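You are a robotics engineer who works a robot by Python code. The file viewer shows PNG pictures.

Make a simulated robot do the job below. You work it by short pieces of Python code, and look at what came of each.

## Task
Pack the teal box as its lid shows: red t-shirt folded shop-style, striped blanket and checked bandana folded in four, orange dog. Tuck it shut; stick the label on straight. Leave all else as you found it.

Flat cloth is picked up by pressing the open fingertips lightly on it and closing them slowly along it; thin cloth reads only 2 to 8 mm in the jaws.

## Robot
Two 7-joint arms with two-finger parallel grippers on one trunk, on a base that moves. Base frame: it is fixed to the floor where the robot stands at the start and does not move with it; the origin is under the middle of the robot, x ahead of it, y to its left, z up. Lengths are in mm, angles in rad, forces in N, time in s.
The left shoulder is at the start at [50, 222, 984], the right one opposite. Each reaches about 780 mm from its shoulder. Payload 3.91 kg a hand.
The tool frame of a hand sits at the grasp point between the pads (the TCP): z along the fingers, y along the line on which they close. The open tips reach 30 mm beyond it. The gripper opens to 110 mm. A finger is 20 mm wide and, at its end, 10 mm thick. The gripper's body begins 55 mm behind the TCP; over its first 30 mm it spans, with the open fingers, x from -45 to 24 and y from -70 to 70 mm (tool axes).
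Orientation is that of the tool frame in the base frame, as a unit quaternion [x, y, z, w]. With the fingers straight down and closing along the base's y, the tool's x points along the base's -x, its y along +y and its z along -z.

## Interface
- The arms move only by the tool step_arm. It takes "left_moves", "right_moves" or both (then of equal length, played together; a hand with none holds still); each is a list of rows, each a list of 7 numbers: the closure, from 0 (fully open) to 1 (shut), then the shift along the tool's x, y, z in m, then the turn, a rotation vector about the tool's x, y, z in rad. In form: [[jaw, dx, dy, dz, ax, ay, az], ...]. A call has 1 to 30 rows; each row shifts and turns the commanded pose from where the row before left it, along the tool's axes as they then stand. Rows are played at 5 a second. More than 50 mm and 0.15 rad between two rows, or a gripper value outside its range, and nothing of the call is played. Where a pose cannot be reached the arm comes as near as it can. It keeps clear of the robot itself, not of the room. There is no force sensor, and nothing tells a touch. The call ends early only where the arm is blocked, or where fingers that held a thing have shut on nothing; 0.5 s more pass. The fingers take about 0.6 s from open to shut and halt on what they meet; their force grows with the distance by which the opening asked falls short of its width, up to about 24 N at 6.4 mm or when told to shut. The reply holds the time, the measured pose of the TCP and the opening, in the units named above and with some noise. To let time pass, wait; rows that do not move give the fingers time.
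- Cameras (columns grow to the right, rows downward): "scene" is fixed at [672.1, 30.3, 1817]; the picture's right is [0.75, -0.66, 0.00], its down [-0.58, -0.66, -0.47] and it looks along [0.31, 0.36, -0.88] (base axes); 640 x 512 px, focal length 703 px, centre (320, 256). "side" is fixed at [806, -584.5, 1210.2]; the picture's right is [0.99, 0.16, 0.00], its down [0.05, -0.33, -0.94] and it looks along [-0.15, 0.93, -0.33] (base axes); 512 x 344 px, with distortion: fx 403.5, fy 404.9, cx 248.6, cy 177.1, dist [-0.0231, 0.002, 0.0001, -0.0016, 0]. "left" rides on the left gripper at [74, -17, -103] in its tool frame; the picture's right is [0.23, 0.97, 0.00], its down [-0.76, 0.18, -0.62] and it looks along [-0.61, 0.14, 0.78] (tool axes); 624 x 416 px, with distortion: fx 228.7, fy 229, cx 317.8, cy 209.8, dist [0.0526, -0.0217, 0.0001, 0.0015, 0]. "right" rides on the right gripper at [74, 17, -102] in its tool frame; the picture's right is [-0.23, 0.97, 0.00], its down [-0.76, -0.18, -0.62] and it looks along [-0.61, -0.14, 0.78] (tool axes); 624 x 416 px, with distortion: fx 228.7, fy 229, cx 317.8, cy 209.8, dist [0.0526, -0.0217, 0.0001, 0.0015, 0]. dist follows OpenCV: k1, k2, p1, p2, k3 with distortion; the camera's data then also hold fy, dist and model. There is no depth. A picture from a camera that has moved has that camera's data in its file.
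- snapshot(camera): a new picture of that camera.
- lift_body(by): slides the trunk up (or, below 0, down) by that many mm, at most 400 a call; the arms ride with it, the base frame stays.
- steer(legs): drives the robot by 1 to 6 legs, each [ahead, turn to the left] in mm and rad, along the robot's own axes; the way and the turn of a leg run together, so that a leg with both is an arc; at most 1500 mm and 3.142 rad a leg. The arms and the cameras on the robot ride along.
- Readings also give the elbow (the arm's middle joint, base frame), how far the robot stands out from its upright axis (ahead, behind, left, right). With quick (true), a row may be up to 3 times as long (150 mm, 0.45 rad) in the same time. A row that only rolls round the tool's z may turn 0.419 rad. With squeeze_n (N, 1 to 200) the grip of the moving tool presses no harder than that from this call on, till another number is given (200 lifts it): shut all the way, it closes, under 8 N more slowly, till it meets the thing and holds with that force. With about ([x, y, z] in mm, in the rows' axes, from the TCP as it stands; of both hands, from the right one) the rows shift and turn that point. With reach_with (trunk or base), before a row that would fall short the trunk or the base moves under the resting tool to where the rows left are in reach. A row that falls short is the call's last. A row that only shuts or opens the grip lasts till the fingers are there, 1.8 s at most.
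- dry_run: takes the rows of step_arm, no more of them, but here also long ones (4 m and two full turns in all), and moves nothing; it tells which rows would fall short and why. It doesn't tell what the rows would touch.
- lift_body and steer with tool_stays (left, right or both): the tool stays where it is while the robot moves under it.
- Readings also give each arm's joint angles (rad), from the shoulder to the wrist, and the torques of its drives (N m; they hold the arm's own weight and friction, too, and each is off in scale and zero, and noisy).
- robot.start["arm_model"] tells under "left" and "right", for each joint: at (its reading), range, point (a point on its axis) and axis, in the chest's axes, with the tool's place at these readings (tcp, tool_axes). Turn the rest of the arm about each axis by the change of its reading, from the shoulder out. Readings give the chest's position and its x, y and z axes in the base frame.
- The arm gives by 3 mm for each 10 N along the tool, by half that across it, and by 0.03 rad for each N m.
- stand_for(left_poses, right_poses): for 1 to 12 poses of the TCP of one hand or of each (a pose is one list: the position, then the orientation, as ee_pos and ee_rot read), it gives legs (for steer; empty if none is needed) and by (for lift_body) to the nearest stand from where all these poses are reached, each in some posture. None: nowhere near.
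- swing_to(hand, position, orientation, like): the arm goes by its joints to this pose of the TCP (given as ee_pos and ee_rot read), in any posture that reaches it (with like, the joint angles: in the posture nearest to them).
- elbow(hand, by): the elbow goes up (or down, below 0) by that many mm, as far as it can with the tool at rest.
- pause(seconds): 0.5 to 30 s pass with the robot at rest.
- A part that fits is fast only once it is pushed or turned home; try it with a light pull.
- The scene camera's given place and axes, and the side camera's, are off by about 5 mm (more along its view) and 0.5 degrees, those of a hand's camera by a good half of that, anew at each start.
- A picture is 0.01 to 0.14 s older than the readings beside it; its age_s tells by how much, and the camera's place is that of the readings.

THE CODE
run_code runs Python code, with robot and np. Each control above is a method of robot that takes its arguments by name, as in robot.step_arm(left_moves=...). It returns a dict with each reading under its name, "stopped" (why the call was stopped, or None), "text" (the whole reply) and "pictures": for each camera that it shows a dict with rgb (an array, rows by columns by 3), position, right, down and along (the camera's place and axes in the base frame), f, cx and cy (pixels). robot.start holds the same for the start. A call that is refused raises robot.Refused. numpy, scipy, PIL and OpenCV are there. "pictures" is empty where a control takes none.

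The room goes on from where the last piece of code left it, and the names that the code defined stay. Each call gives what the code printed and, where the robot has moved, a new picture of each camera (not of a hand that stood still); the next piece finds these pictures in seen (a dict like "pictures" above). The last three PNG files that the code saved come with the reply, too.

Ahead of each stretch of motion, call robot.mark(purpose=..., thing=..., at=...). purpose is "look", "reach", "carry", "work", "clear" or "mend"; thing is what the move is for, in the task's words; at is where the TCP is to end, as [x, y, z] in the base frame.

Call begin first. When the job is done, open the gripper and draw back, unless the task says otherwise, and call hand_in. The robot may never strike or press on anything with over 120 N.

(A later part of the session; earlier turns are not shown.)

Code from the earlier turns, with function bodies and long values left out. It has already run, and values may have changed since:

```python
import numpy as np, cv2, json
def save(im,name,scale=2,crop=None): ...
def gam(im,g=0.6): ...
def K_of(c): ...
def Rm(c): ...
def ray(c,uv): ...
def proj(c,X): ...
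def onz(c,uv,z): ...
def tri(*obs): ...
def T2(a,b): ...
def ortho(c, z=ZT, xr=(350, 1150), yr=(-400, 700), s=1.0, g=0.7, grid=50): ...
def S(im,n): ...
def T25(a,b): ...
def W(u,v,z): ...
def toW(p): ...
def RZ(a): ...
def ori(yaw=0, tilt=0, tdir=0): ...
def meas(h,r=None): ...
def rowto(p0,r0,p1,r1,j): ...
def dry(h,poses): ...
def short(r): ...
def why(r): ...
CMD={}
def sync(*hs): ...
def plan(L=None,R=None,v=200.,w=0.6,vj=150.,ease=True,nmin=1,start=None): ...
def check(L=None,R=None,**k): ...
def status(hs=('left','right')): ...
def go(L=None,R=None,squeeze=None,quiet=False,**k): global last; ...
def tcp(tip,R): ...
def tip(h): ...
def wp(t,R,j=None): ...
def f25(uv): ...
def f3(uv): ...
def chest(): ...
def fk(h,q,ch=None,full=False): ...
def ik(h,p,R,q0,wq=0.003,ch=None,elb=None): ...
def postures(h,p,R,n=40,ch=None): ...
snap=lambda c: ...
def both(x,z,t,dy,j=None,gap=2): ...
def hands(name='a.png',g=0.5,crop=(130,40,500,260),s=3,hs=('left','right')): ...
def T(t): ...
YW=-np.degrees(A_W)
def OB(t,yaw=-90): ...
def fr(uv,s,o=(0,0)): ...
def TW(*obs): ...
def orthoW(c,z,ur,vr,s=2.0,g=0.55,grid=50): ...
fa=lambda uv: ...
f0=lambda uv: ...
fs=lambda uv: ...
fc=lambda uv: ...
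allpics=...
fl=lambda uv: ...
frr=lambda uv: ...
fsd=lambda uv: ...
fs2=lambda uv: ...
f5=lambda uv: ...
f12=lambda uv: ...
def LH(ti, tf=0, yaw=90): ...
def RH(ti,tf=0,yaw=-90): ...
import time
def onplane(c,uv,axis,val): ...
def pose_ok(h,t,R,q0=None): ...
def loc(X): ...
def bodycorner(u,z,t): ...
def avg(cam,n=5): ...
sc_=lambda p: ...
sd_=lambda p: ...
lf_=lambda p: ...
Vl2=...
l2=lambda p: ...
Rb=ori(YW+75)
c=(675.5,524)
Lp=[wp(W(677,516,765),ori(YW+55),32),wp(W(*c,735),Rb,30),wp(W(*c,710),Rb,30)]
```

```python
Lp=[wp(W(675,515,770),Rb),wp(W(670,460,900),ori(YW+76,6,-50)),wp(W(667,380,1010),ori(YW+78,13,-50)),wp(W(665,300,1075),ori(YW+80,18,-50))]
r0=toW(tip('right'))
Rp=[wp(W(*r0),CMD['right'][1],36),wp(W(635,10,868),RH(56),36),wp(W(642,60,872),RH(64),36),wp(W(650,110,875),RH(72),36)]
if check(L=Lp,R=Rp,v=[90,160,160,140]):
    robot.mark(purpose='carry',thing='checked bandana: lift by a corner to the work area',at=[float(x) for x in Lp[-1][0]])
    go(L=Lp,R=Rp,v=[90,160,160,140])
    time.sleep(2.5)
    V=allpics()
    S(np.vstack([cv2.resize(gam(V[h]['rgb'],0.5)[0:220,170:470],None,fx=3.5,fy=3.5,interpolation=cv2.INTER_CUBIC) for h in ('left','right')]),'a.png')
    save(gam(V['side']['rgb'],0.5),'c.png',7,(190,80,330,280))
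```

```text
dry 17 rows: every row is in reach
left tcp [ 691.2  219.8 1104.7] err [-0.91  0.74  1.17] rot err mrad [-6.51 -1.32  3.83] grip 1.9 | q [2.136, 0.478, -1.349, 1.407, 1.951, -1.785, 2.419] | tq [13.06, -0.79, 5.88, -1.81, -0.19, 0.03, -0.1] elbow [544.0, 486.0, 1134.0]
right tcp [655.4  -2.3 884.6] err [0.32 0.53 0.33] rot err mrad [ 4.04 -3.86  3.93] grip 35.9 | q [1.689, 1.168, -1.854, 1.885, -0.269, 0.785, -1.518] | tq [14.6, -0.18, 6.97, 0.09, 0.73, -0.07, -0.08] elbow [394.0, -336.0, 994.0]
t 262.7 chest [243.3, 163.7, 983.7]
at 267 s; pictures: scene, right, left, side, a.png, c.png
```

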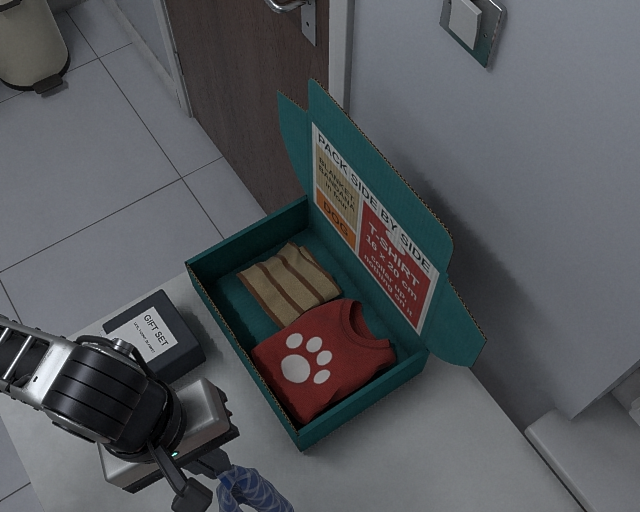

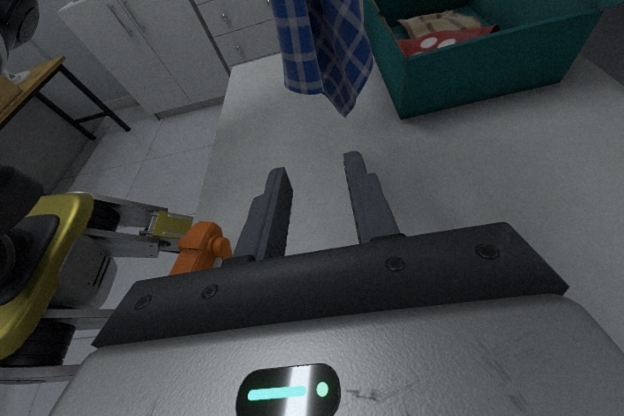

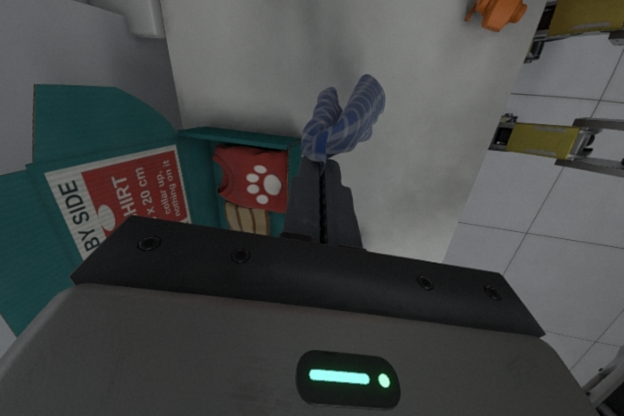

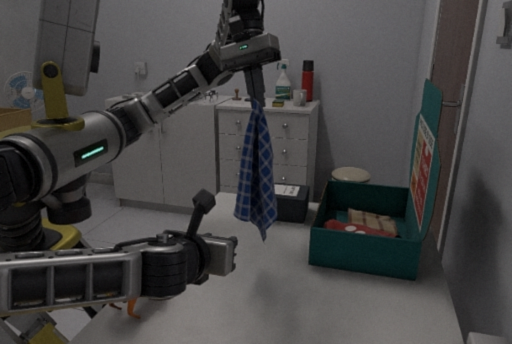

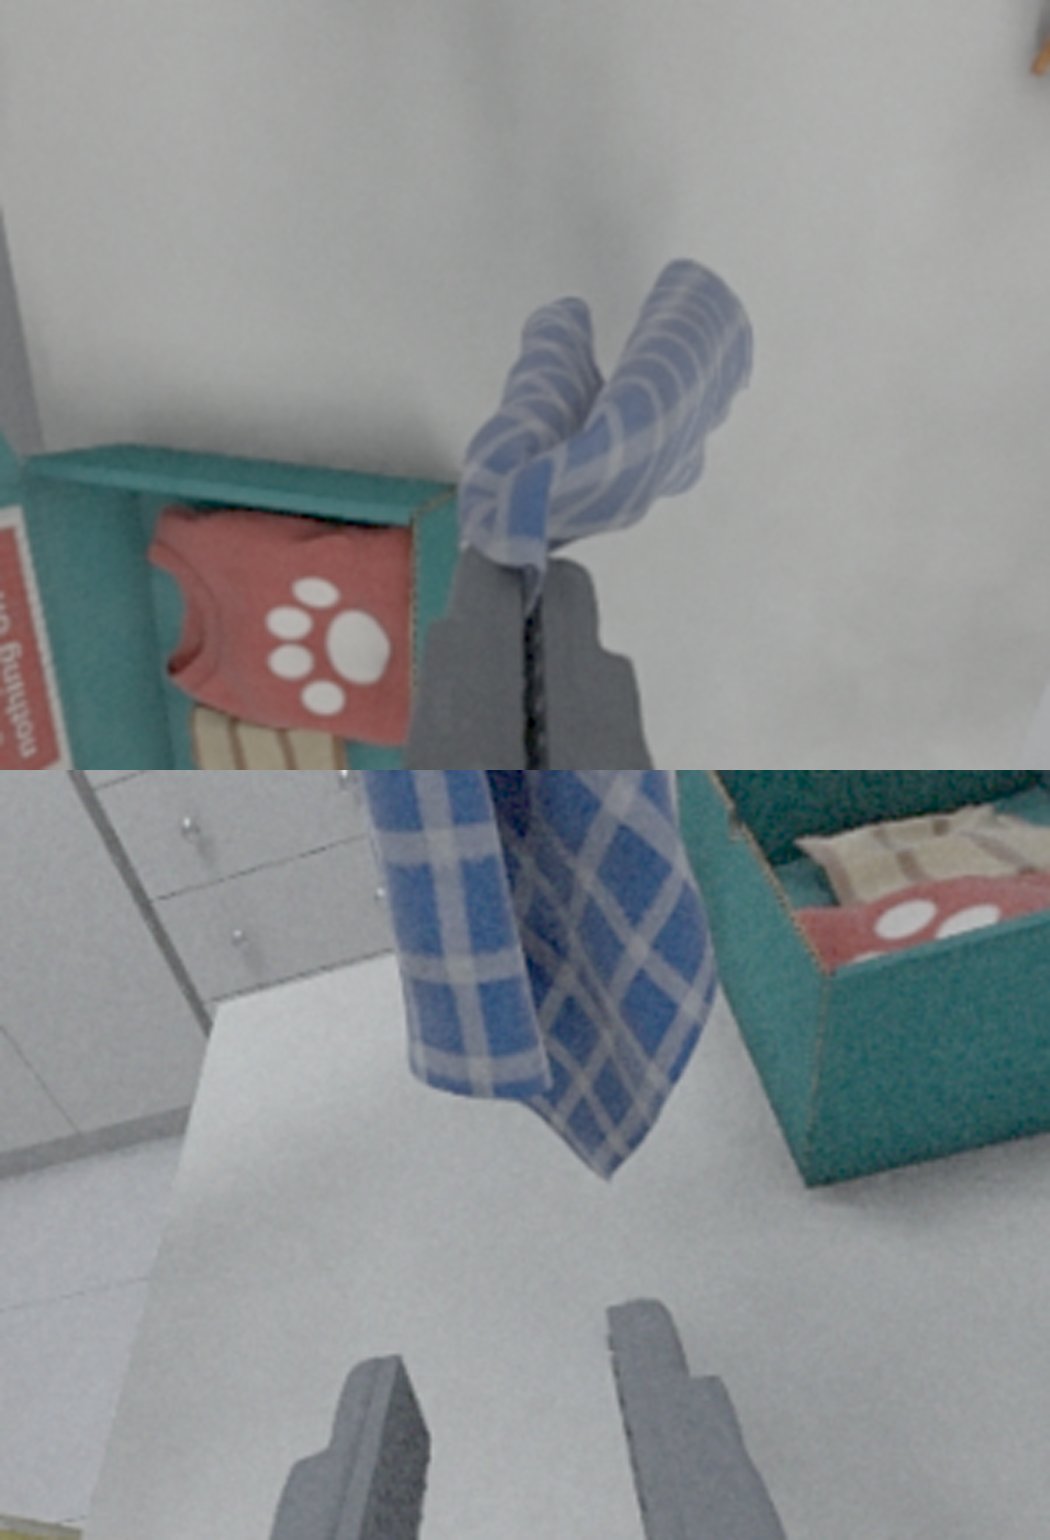

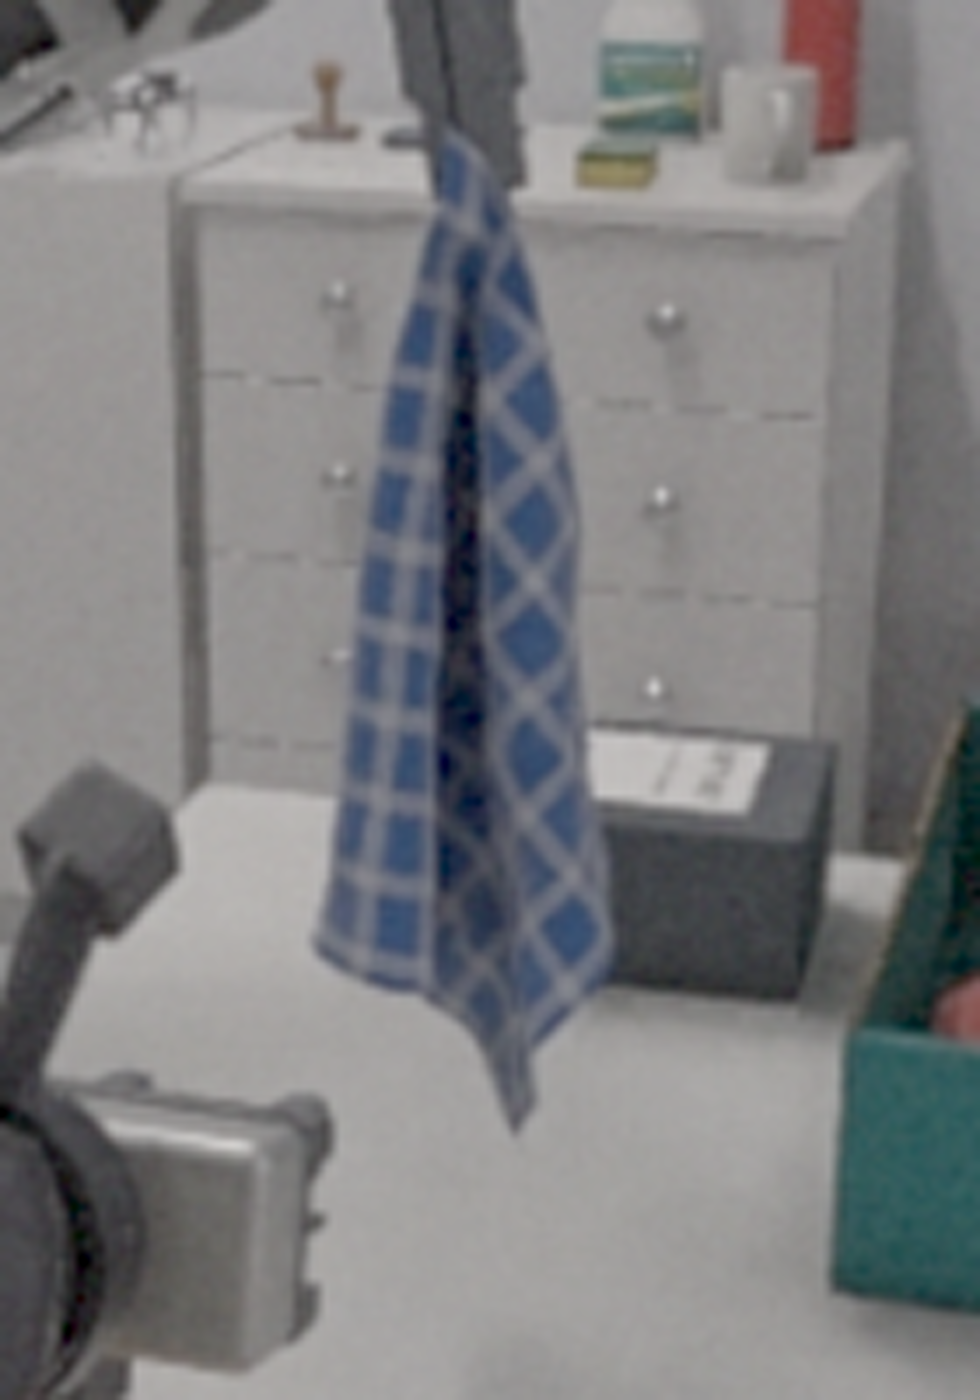

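```python
V={k:avg(k,3) for k in ('left','right','scene','side')}
save(gam(V['left']['rgb'],0.5),'a.png',10,(290,65,400,175))
save(gam(V['right']['rgb'],0.5),'b.png',9,(260,0,390,125))
S(np.hstack([cv2.resize(gam(V['side']['rgb'],0.5)[160:250,225:290],None,fx=10,fy=10,interpolation=cv2.INTER_CUBIC),cv2.resize(gam(V['scene']['rgb'],0.5)[422:512,205:305],None,fx=10,fy=10,interpolation=cv2.INTER_CUBIC)]),'c.png')
```

```text
at 267 s; pictures: a.png, b.png, c.png
```

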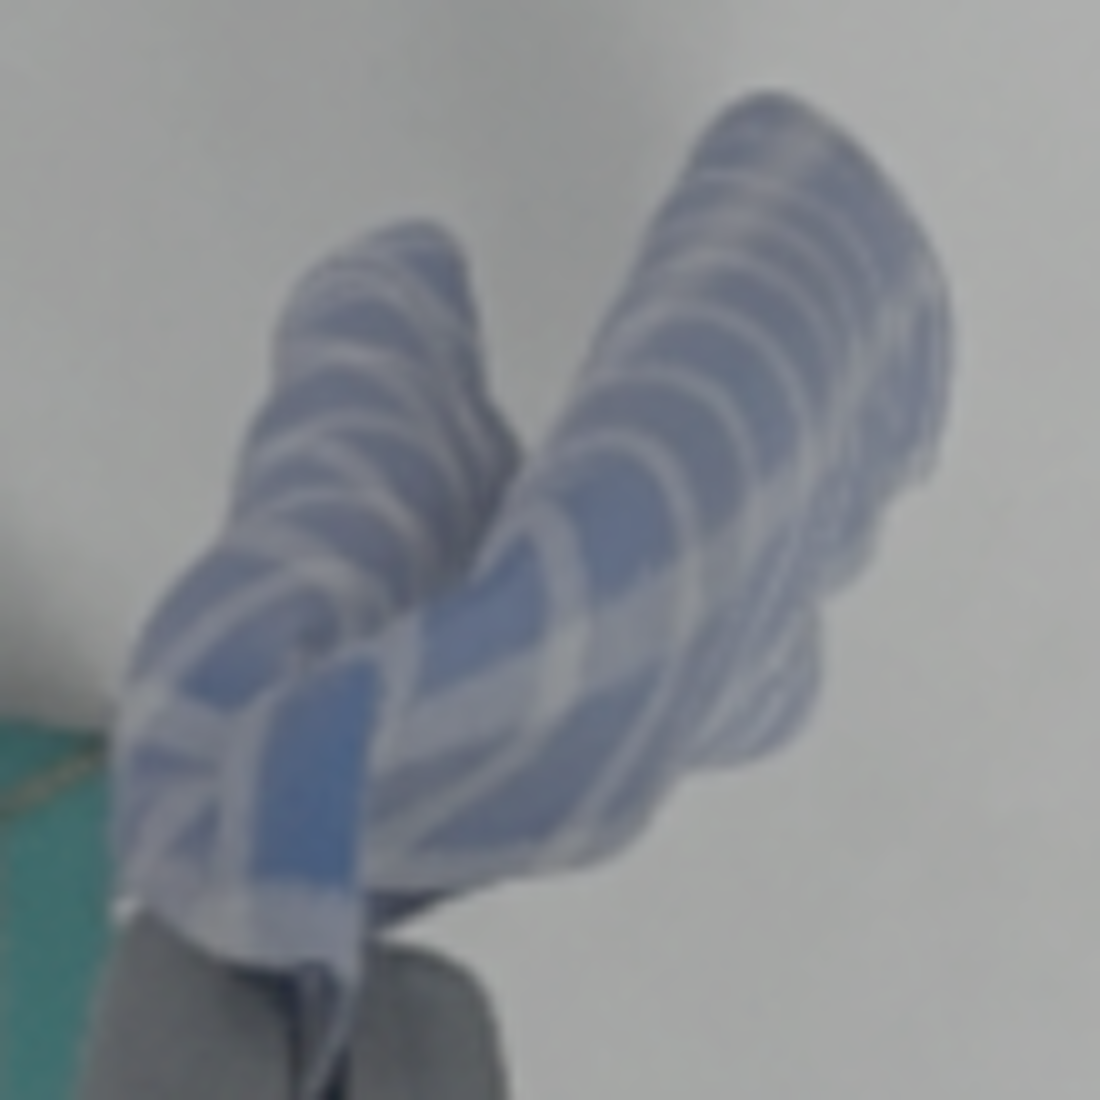

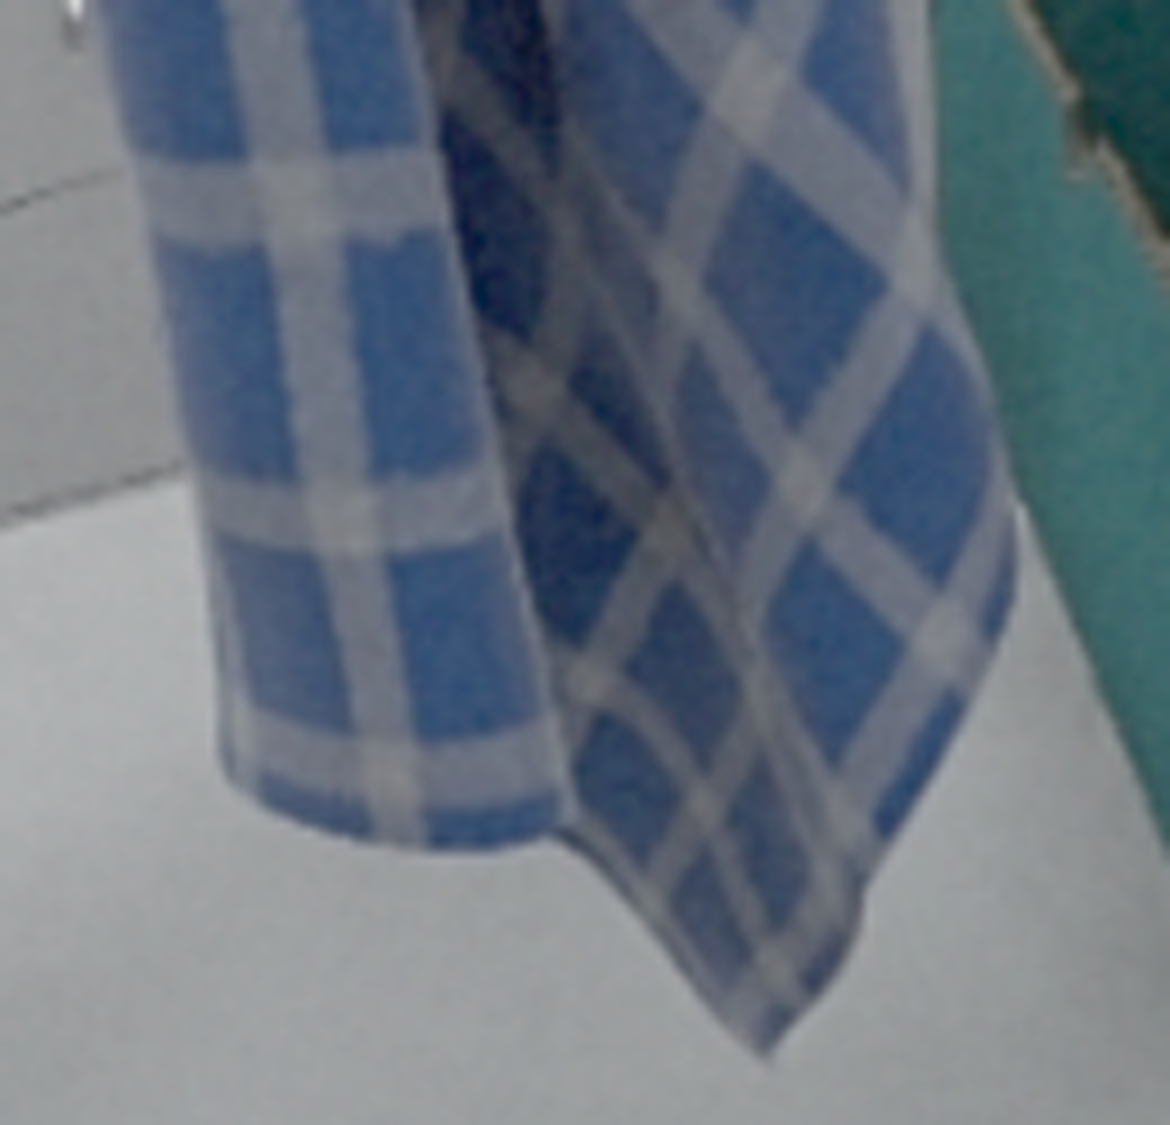

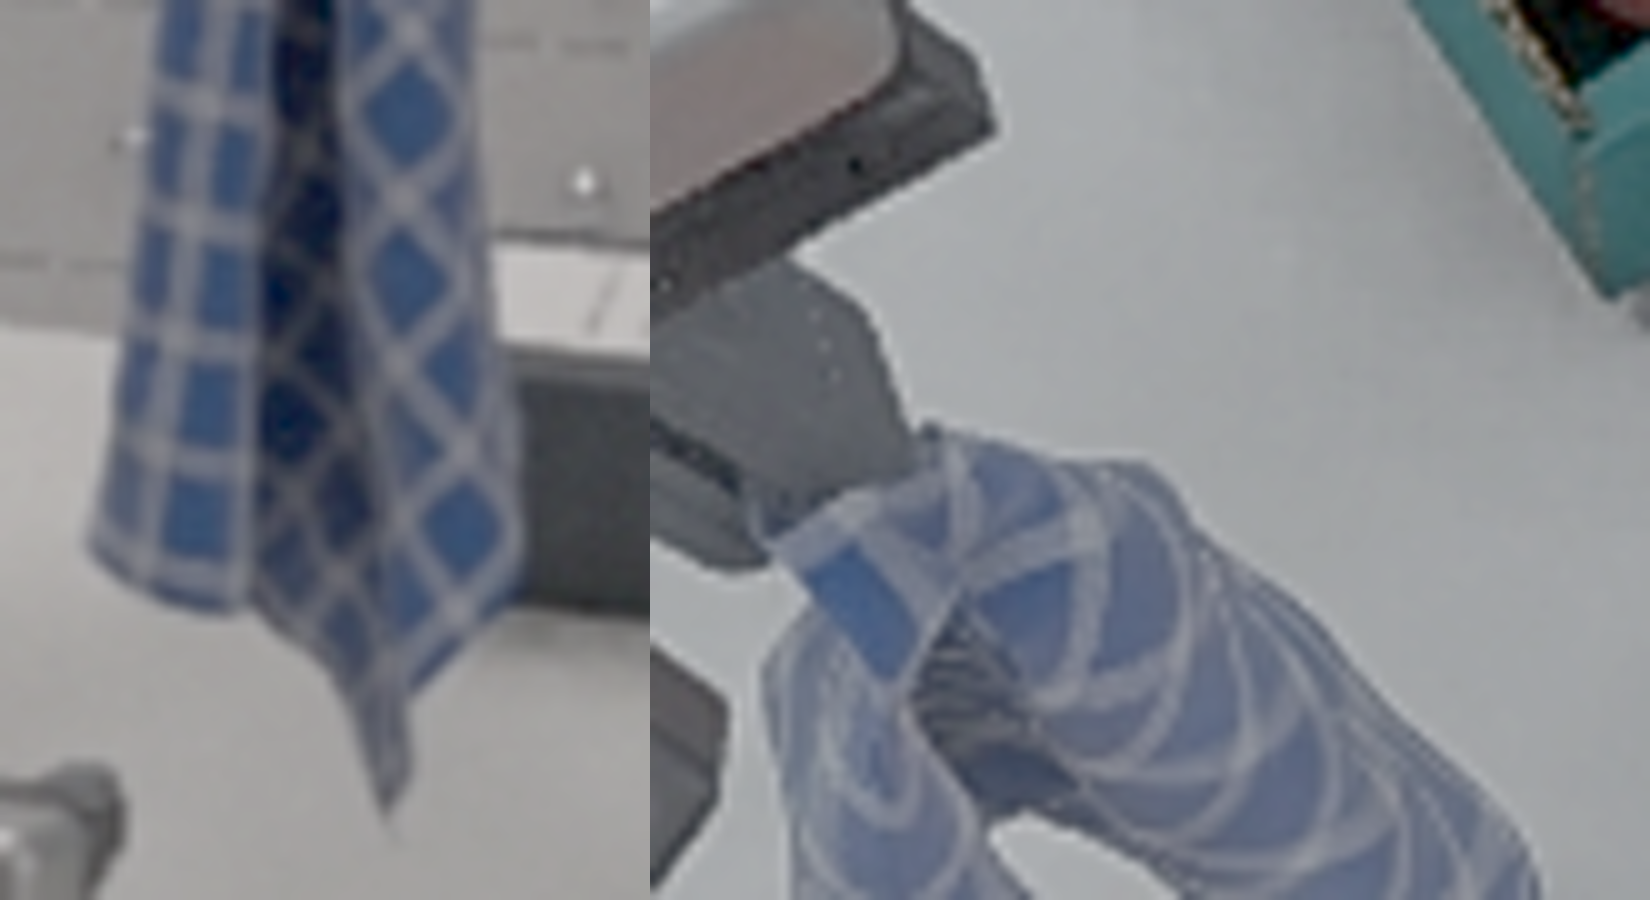

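```python
rr=lambda p:(V['right'],fr(p,9,(260,0))); ss=lambda p:(V['side'],fr(p,10,(225,160))); ll=lambda p:(V['left'],fr(p,10,(290,65)))
print('c3',TW(rr((580,820)),ss((250,612))))
print('g1 bottom',TW(rr((395,785)),ss((148,575))))
print('g1 row2',TW(rr((350,520)),ss((165,458))))
print('edge row2',TW(rr((505,500)),ss((252,462))))
print('edge row3',TW(rr((440,190)),ss((257,345))))
print('lowest',TW(rr((768,1062)),ss((388,820))))
print('right lobe',TW(rr((945,640)),ss((455,608))), TW(rr((805,470)),ss((398,360))))
for p in [(690,160),(770,92),(870,160),(950,320),(930,480),(820,600),(780,750),(420,220),(470,270),(520,450),(280,330)]:
    print(p,[np.round(toW(onz(*ll(p),z))[:2]) for z in (850,820,790)])
for p in [(580,820),(395,840),(225,770),(1015,560)]:
    print('R',p,[np.round(onplane(*rr(p),1,v)) for v in (240,260,280,300)])
```

```text
c3 (array([660.6 , 241.69, 853.5 ]), [1.4, 1.4])
g1 bottom (array([641.63, 233.99, 864.6 ]), [3.2, 3.2])
g1 row2 (array([645.41, 230.54, 892.1 ]), [3.0, 3.0])
edge row2 (array([659.64, 244.39, 885.8 ]), [1.6, 1.6])
edge row3 (array([659.82, 245.32, 911.2 ]), [2.0, 2.0])
lowest (array([679.92, 283.22, 787.2 ]), [1.4, 1.4])
right lobe (array([703.13, 243.38, 860.5 ]), [2.3, 2.3]) (array([689.55, 238.49, 898.8 ]), [12.4, 12.4])
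(690, 160) [array([664., 233.]), array([666., 232.]), array([668., 230.])]
(770, 92) [array([654., 225.]), array([656., 222.]), array([657., 220.])]
(870, 160) [array([640., 232.]), array([640., 230.]), array([640., 228.])]
(950, 320) [array([625., 250.]), array([624., 250.]), array([623., 249.])]
(930, 480) [array([623., 270.]), array([622., 271.]), array([621., 272.])]
(820, 600) [array([636., 287.]), array([635., 290.]), array([635., 292.])]
(780, 750) [array([637., 308.]), array([637., 313.]), array([638., 317.])]
(420, 220) [array([700., 243.]), array([705., 242.]), array([711., 241.])]
(470, 270) [array([692., 249.]), array([697., 248.]), array([701., 247.])]
(520, 450) [array([682., 271.]), array([686., 272.]), array([690., 274.])]
(280, 330) [array([719., 258.]), array([726., 259.]), array([733., 259.])]
R (580, 820) [array([661., 240., 856.]), array([660., 260., 845.]), array([660., 280., 834.]), array([659., 300., 822.])]
R (395, 840) [array([640., 240., 859.]), array([638., 260., 848.]), array([635., 280., 837.]), array([633., 300., 826.])]
R (225, 770) [array([624., 240., 871.]), array([620., 260., 861.]), array([616., 280., 852.]), array([612., 300., 842.])]
R (1015, 560) [array([710., 240., 871.]), array([714., 260., 861.]), array([717., 280., 851.]), array([721., 300., 841.])]
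at 267 s; pictures: none, as the robot has not moved
```

```python
RL1=RZ(np.radians(-38))*CMD['left'][1]
hd=128; dW=np.array([np.cos(np.radians(hd)),np.sin(np.radians(hd)),0]); nW=np.array([dW[1],-dW[0],0])
RB=ori(hd-180+YW,82,hd+YW)
P=np.array([613.4,250.2,866])
Lp=[wp(W(665,300,1075),RL1)]; Rp=[wp(W(*(P-58*dW-3*nW+[0,0,4])),RB,30)]
ok=check(L=Lp+Lp,R=Rp+[wp(W(*(P+14*dW)),RB,30)],v=120,w=0.35)
if ok:
    robot.mark(purpose='reach',thing='checked bandana, second corner',at=[float(x) for x in tcp(W(*(P+14*dW)),RB)])
    go(L=Lp,R=Rp,v=120,w=0.35)
    time.sleep(2.5)
    V={k:avg(k,3) for k in ('left','right','scene','side')}
    save(gam(V['left']['rgb'],0.5),'a.png',6,(250,0,450,175))
    save(gam(V['right']['rgb'],0.5),'b.png',5,(220,0,440,220))
    save(gam(V['side']['rgb'],0.5),'c.png',8,(200,130,320,260))
```

```text
dry 14 rows: every row is in reach
left tcp [ 697.4  222.2 1104.4] err [-0.34  0.98  0.87] rot err mrad [-4.6   0.54  2.83] grip 1.9 | q [2.077, 0.44, -1.311, 1.234, 2.065, -1.864, 1.698] | tq [14.15, -0.46, 6.39, -1.11, 0.03, 0.02, -0.05] elbow [555.0, 475.0, 1122.0]
right tcp [682.6  93.  874.8] err [0.03 0.8  0.62] rot err mrad [ 3.18 -2.02  5.54] grip 30.0 | q [1.52, 0.52, -1.775, 1.187, -0.077, 1.482, -1.796] | tq [21.83, 0.09, 6.05, -0.28, 0.93, 0.1, -0.02] elbow [536.0, -210.0, 966.0]
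t 270.1 chest [243.2, 163.7, 983.4]
at 270 s; pictures: scene, right, left, side, a.png, b.png, c.png
```

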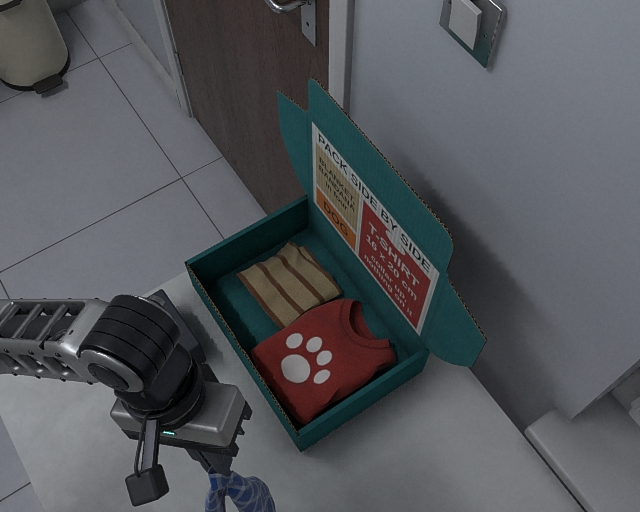

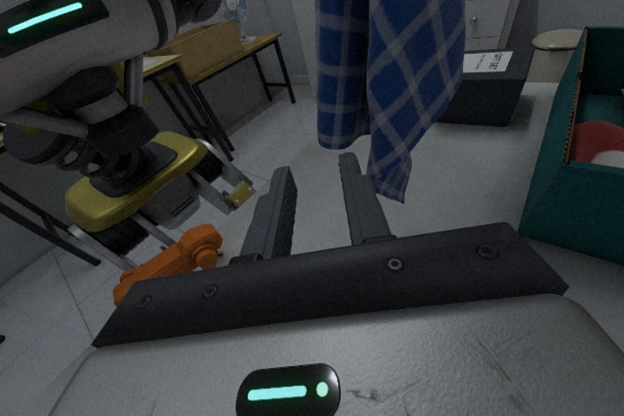

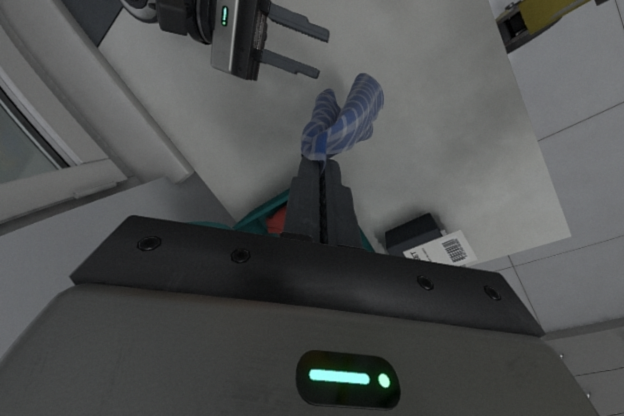

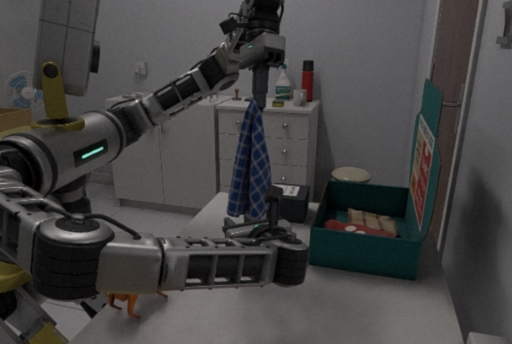

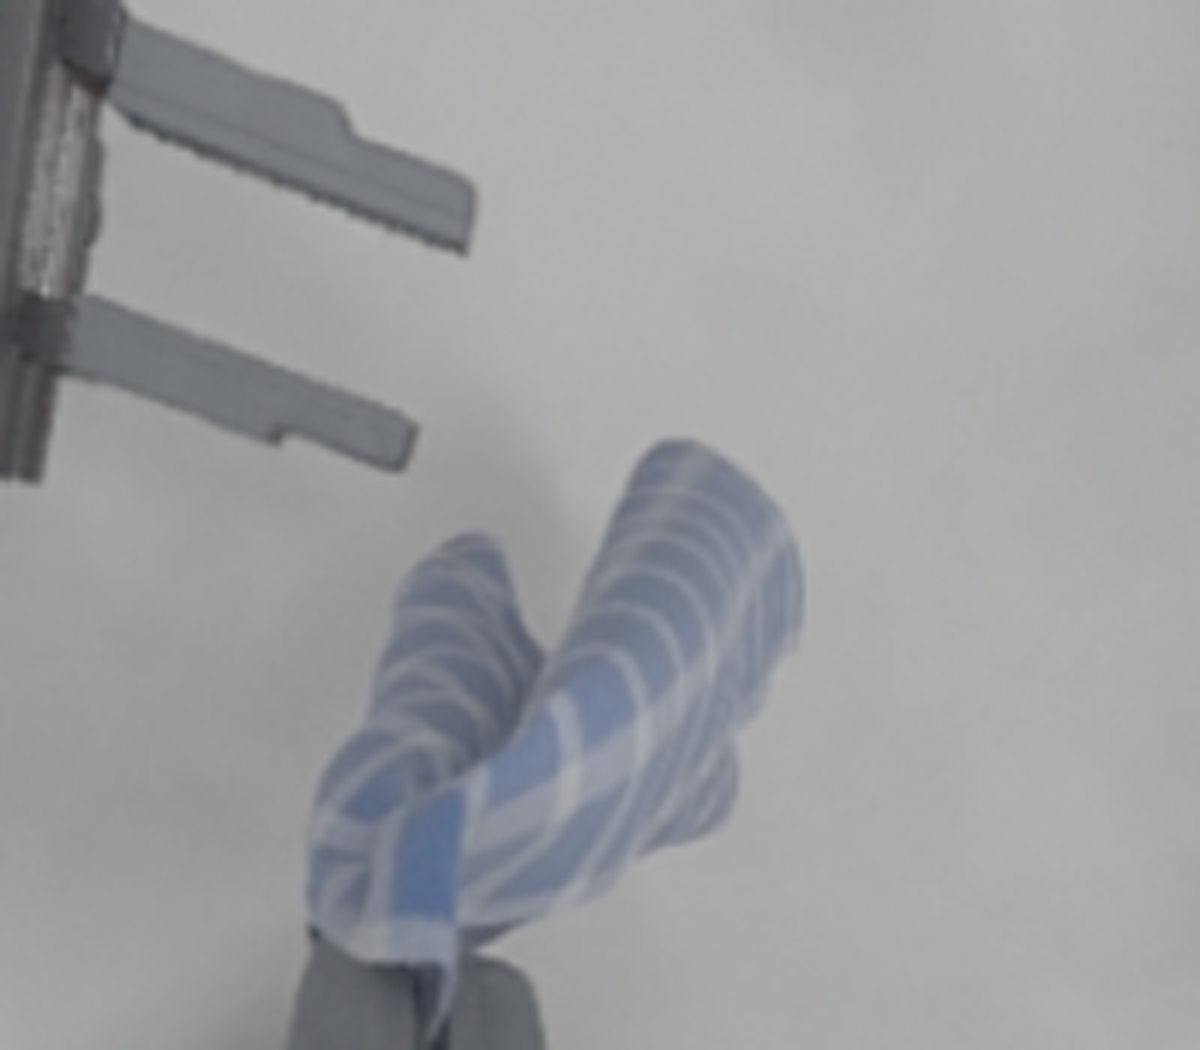

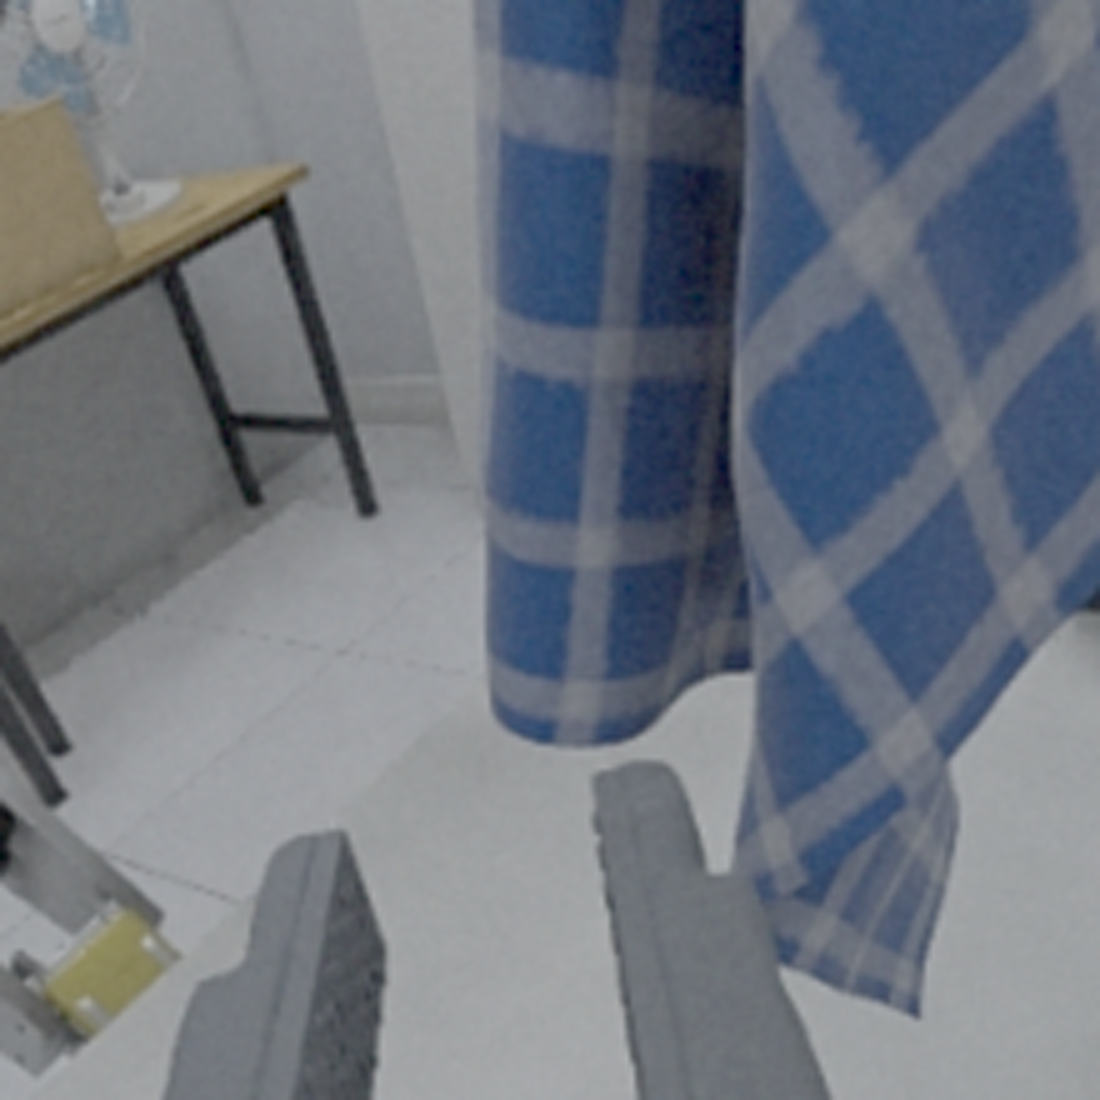

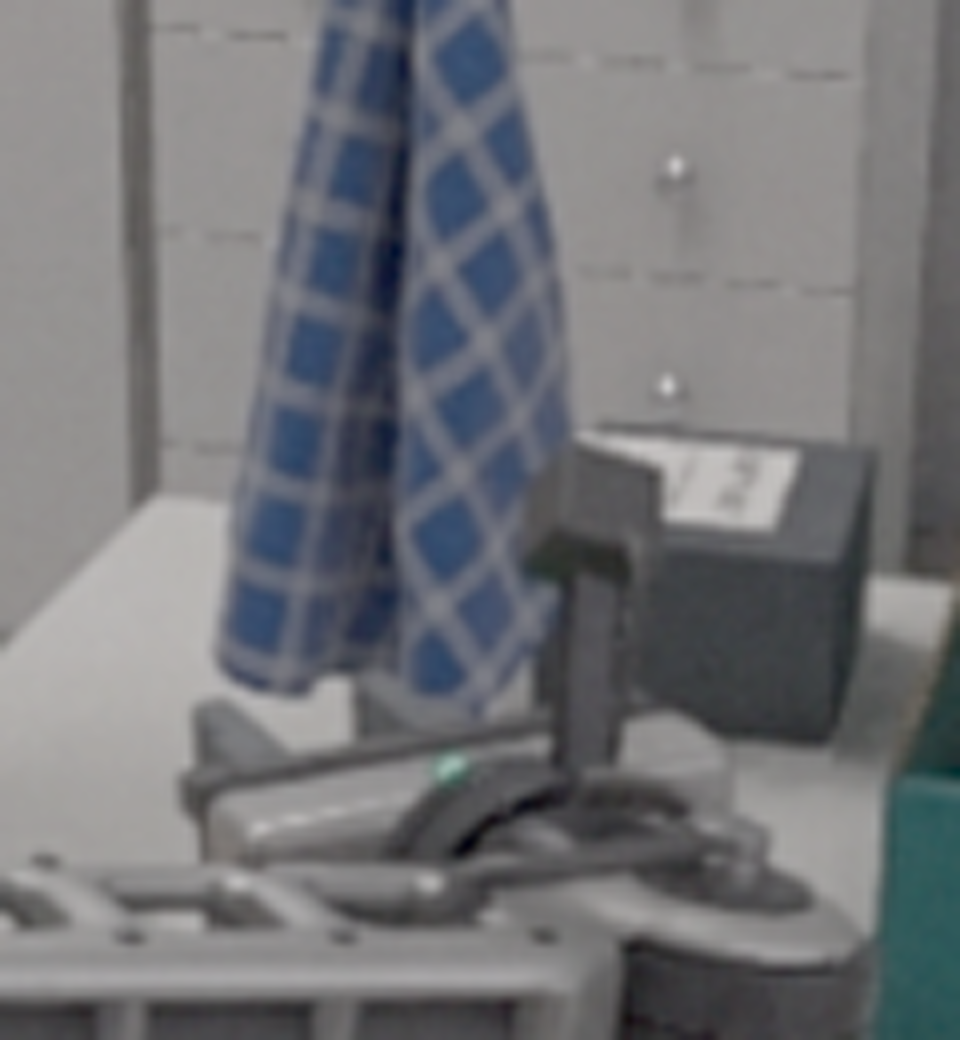

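```python
c=avg('left',12)
im=c['rgb'][65:175,295:395].astype(float)
im=cv2.resize(im,None,fx=12,fy=12,interpolation=cv2.INTER_CUBIC)
bl=cv2.GaussianBlur(im,(0,0),14); im=im+1.3*(im-bl)
lo,hi=np.percentile(im,[1,99.5]); im=np.clip((im-lo)/(hi-lo),0,1)**0.8*255
S(im.astype(np.uint8),'a.png')
c2=avg('scene',8)
save(gam(c2['rgb'],0.5),'b.png',14,(195,455,285,512))
c3=avg('side',8)
save(gam(c3['rgb'],0.5),'c.png',10,(220,90,285,225))
```

```text
at 270 s; pictures: a.png, b.png, c.png
```

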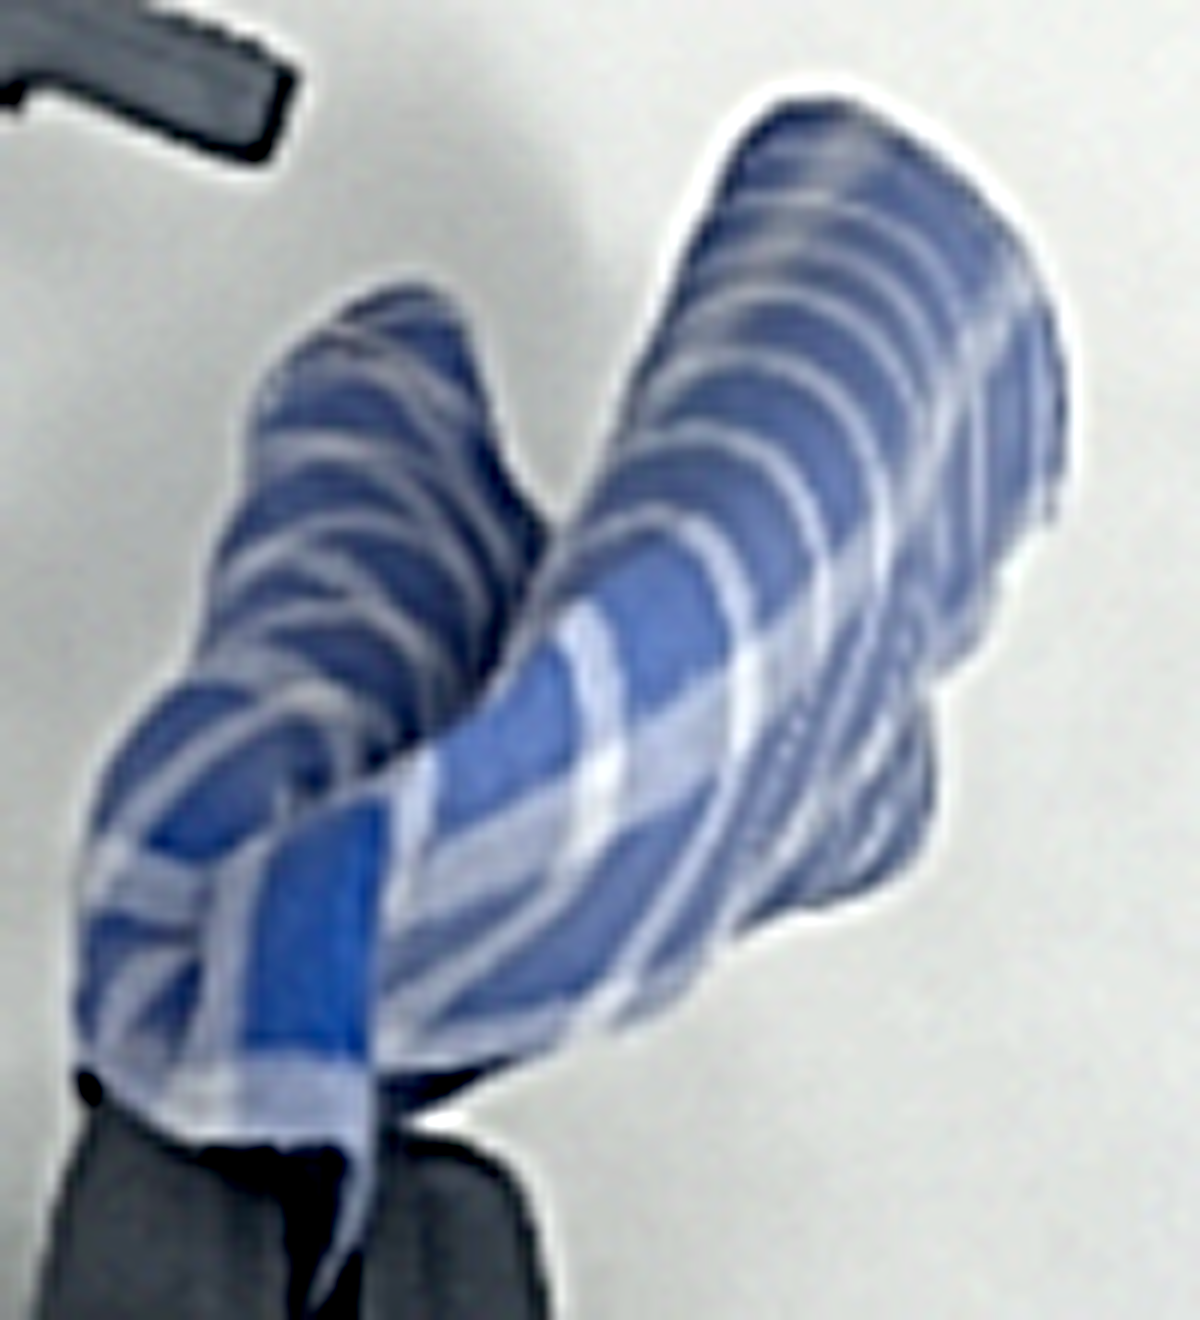

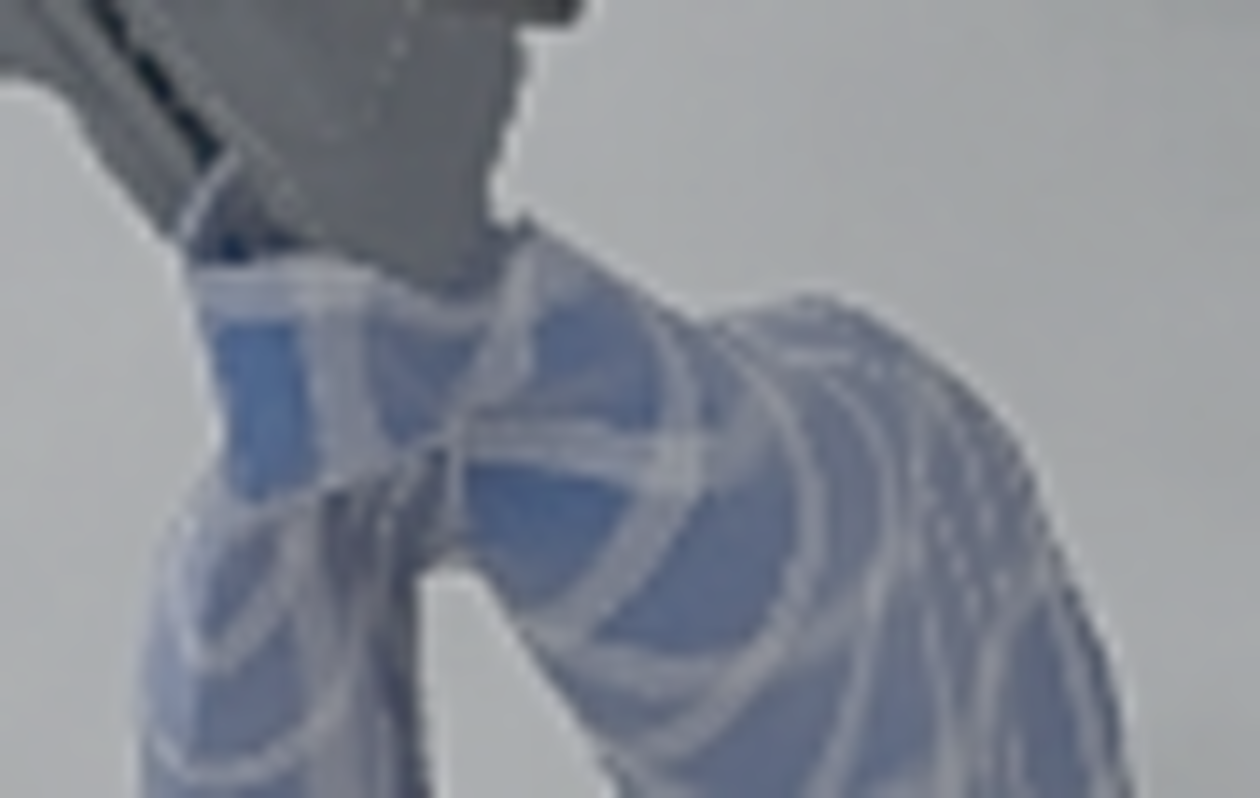

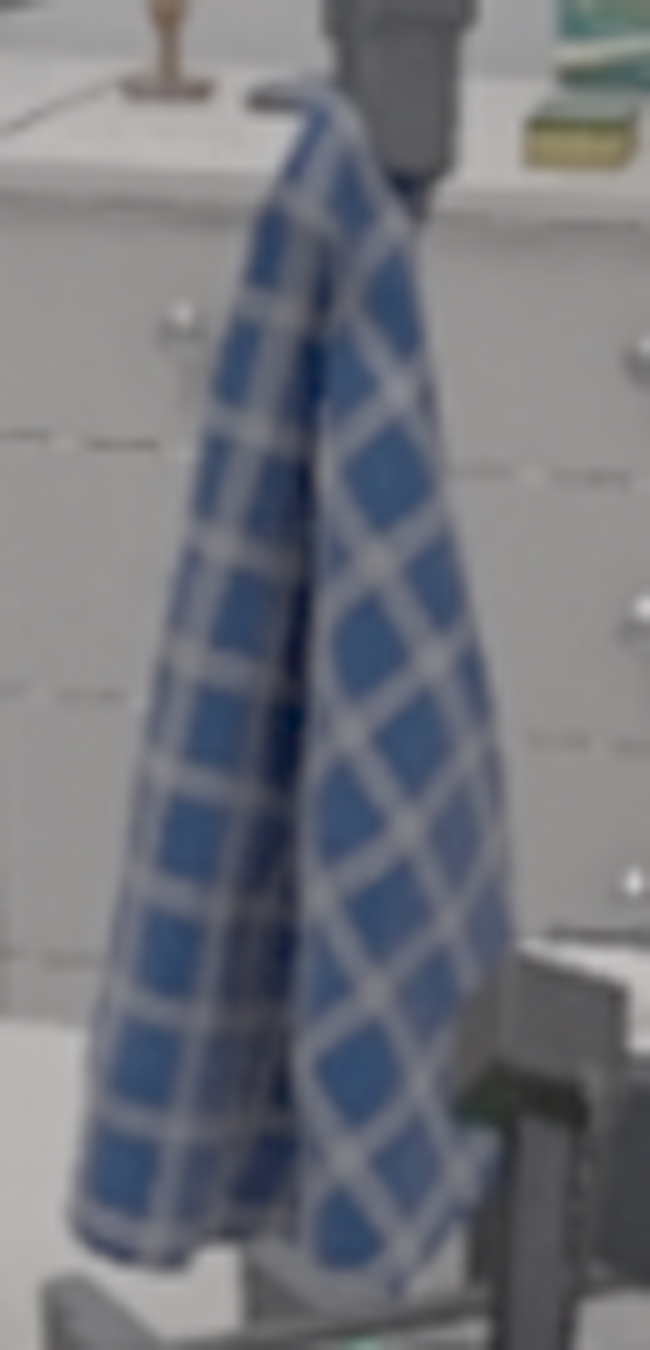

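```python
RL0=CMD['left'][1]
for dz in (0,-30):
  for ang in (-90,-105,-122):
    Lp=[wp(W(665-15*f,300,1075+dz*f),RZ(np.radians(ang*f))*RL0) for f in (0.33,0.66,1)]
    print(dz,ang,end=' '); check(L=Lp,v=120,w=0.45)
```

```text
0 -90 dry 19 rows: every row is in reach
0 -105 dry 22 rows: every row is in reach
0 -122 dry 25 rows: left hand would fall short: row 17, 23 (row 17: joint 5, 6 at its end (1 is at the shoulder); short by 2.0 mm and 0.087 rad; the last pose is in reach with the trunk moved by 50.0 mm; with reach_with the robot looks for a place from which the rows are in reach)
-30 -90 dry 19 rows: every row is in reach
-30 -105 dry 22 rows: every row is in reach
-30 -122 dry 25 rows: every row is in reach
at 270 s; pictures: scene, side
```

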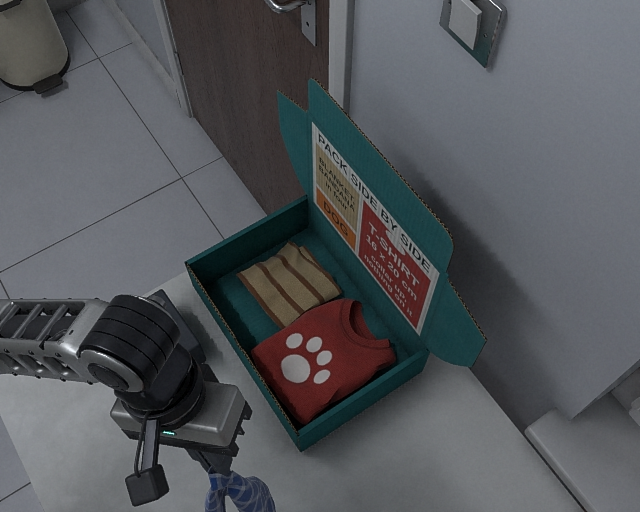

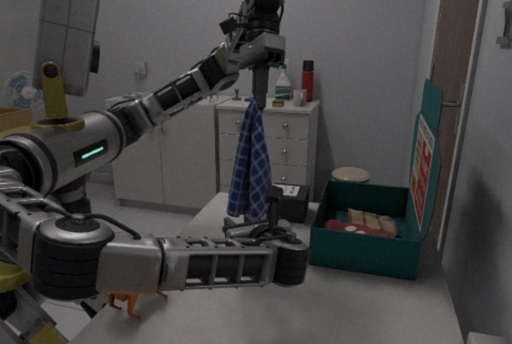

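```python
fs=(0.33,0.66,1)
Lp=[wp(W(665-30*f,300-15*f,1075-30*f),RZ(np.radians(-122*f))*RL0) for f in fs]
Cx=np.array([664,328,832.])
preR=Cx-72*dW+[0,0,16]
Rp=[wp(W(675,205,866),RB,30),wp(W(700,240,856),RB,30),wp(W(*preR),RB,30)]
if check(L=Lp+Lp[-1:],R=Rp+[wp(W(*(Cx+22*dW+[0,0,7])),RB,30)],v=120,w=0.55):
    go(L=Lp,R=Rp,v=120,w=0.55)
    time.sleep(2.5)
    V={k:avg(k,3) for k in ('left','right','scene','side')}
    save(gam(V['left']['rgb'],0.5),'a.png',6,(270,40,470,230))
    save(gam(V['right']['rgb'],0.5),'b.png',5,(200,0,420,220))
    S(np.hstack([cv2.resize(gam(V['side']['rgb'],0.5)[100:260,200:310],None,fx=6,fy=6,interpolation=cv2.INTER_CUBIC),cv2.resize(gam(V['scene']['rgb'],0.5)[352:512,170:310],None,fx=6,fy=6,interpolation=cv2.INTER_CUBIC)]),'c.png')
```

```text
dry 25 rows: every row is in reach
left tcp [ 674.4  197.1 1074.4] err [-0.02  0.79  0.87] rot err mrad [-2.25 -0.27  3.46] grip 1.9 | q [2.405, 0.021, -2.183, 0.93, 2.63, -2.016, -0.723] | tq [13.83, 2.05, 3.9, -3.81, -0.05, -0.41, -0.06] elbow [516.0, 358.0, 1198.0]
right tcp [752.6 153.2 852.9] err [0.14 0.88 0.72] rot err mrad [ 1.29 -2.68  3.58] grip 30.0 | q [1.421, 0.023, -1.754, 0.372, -0.075, 1.787, -1.822] | tq [23.59, -0.24, 3.4, -0.42, 1.02, 0.03, -0.06] elbow [571.9, -68.0, 936.0]
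t 274.6 chest [243.3, 163.7, 984.8]
at 275 s; pictures: scene, right, left, side, a.png, b.png, c.png
```

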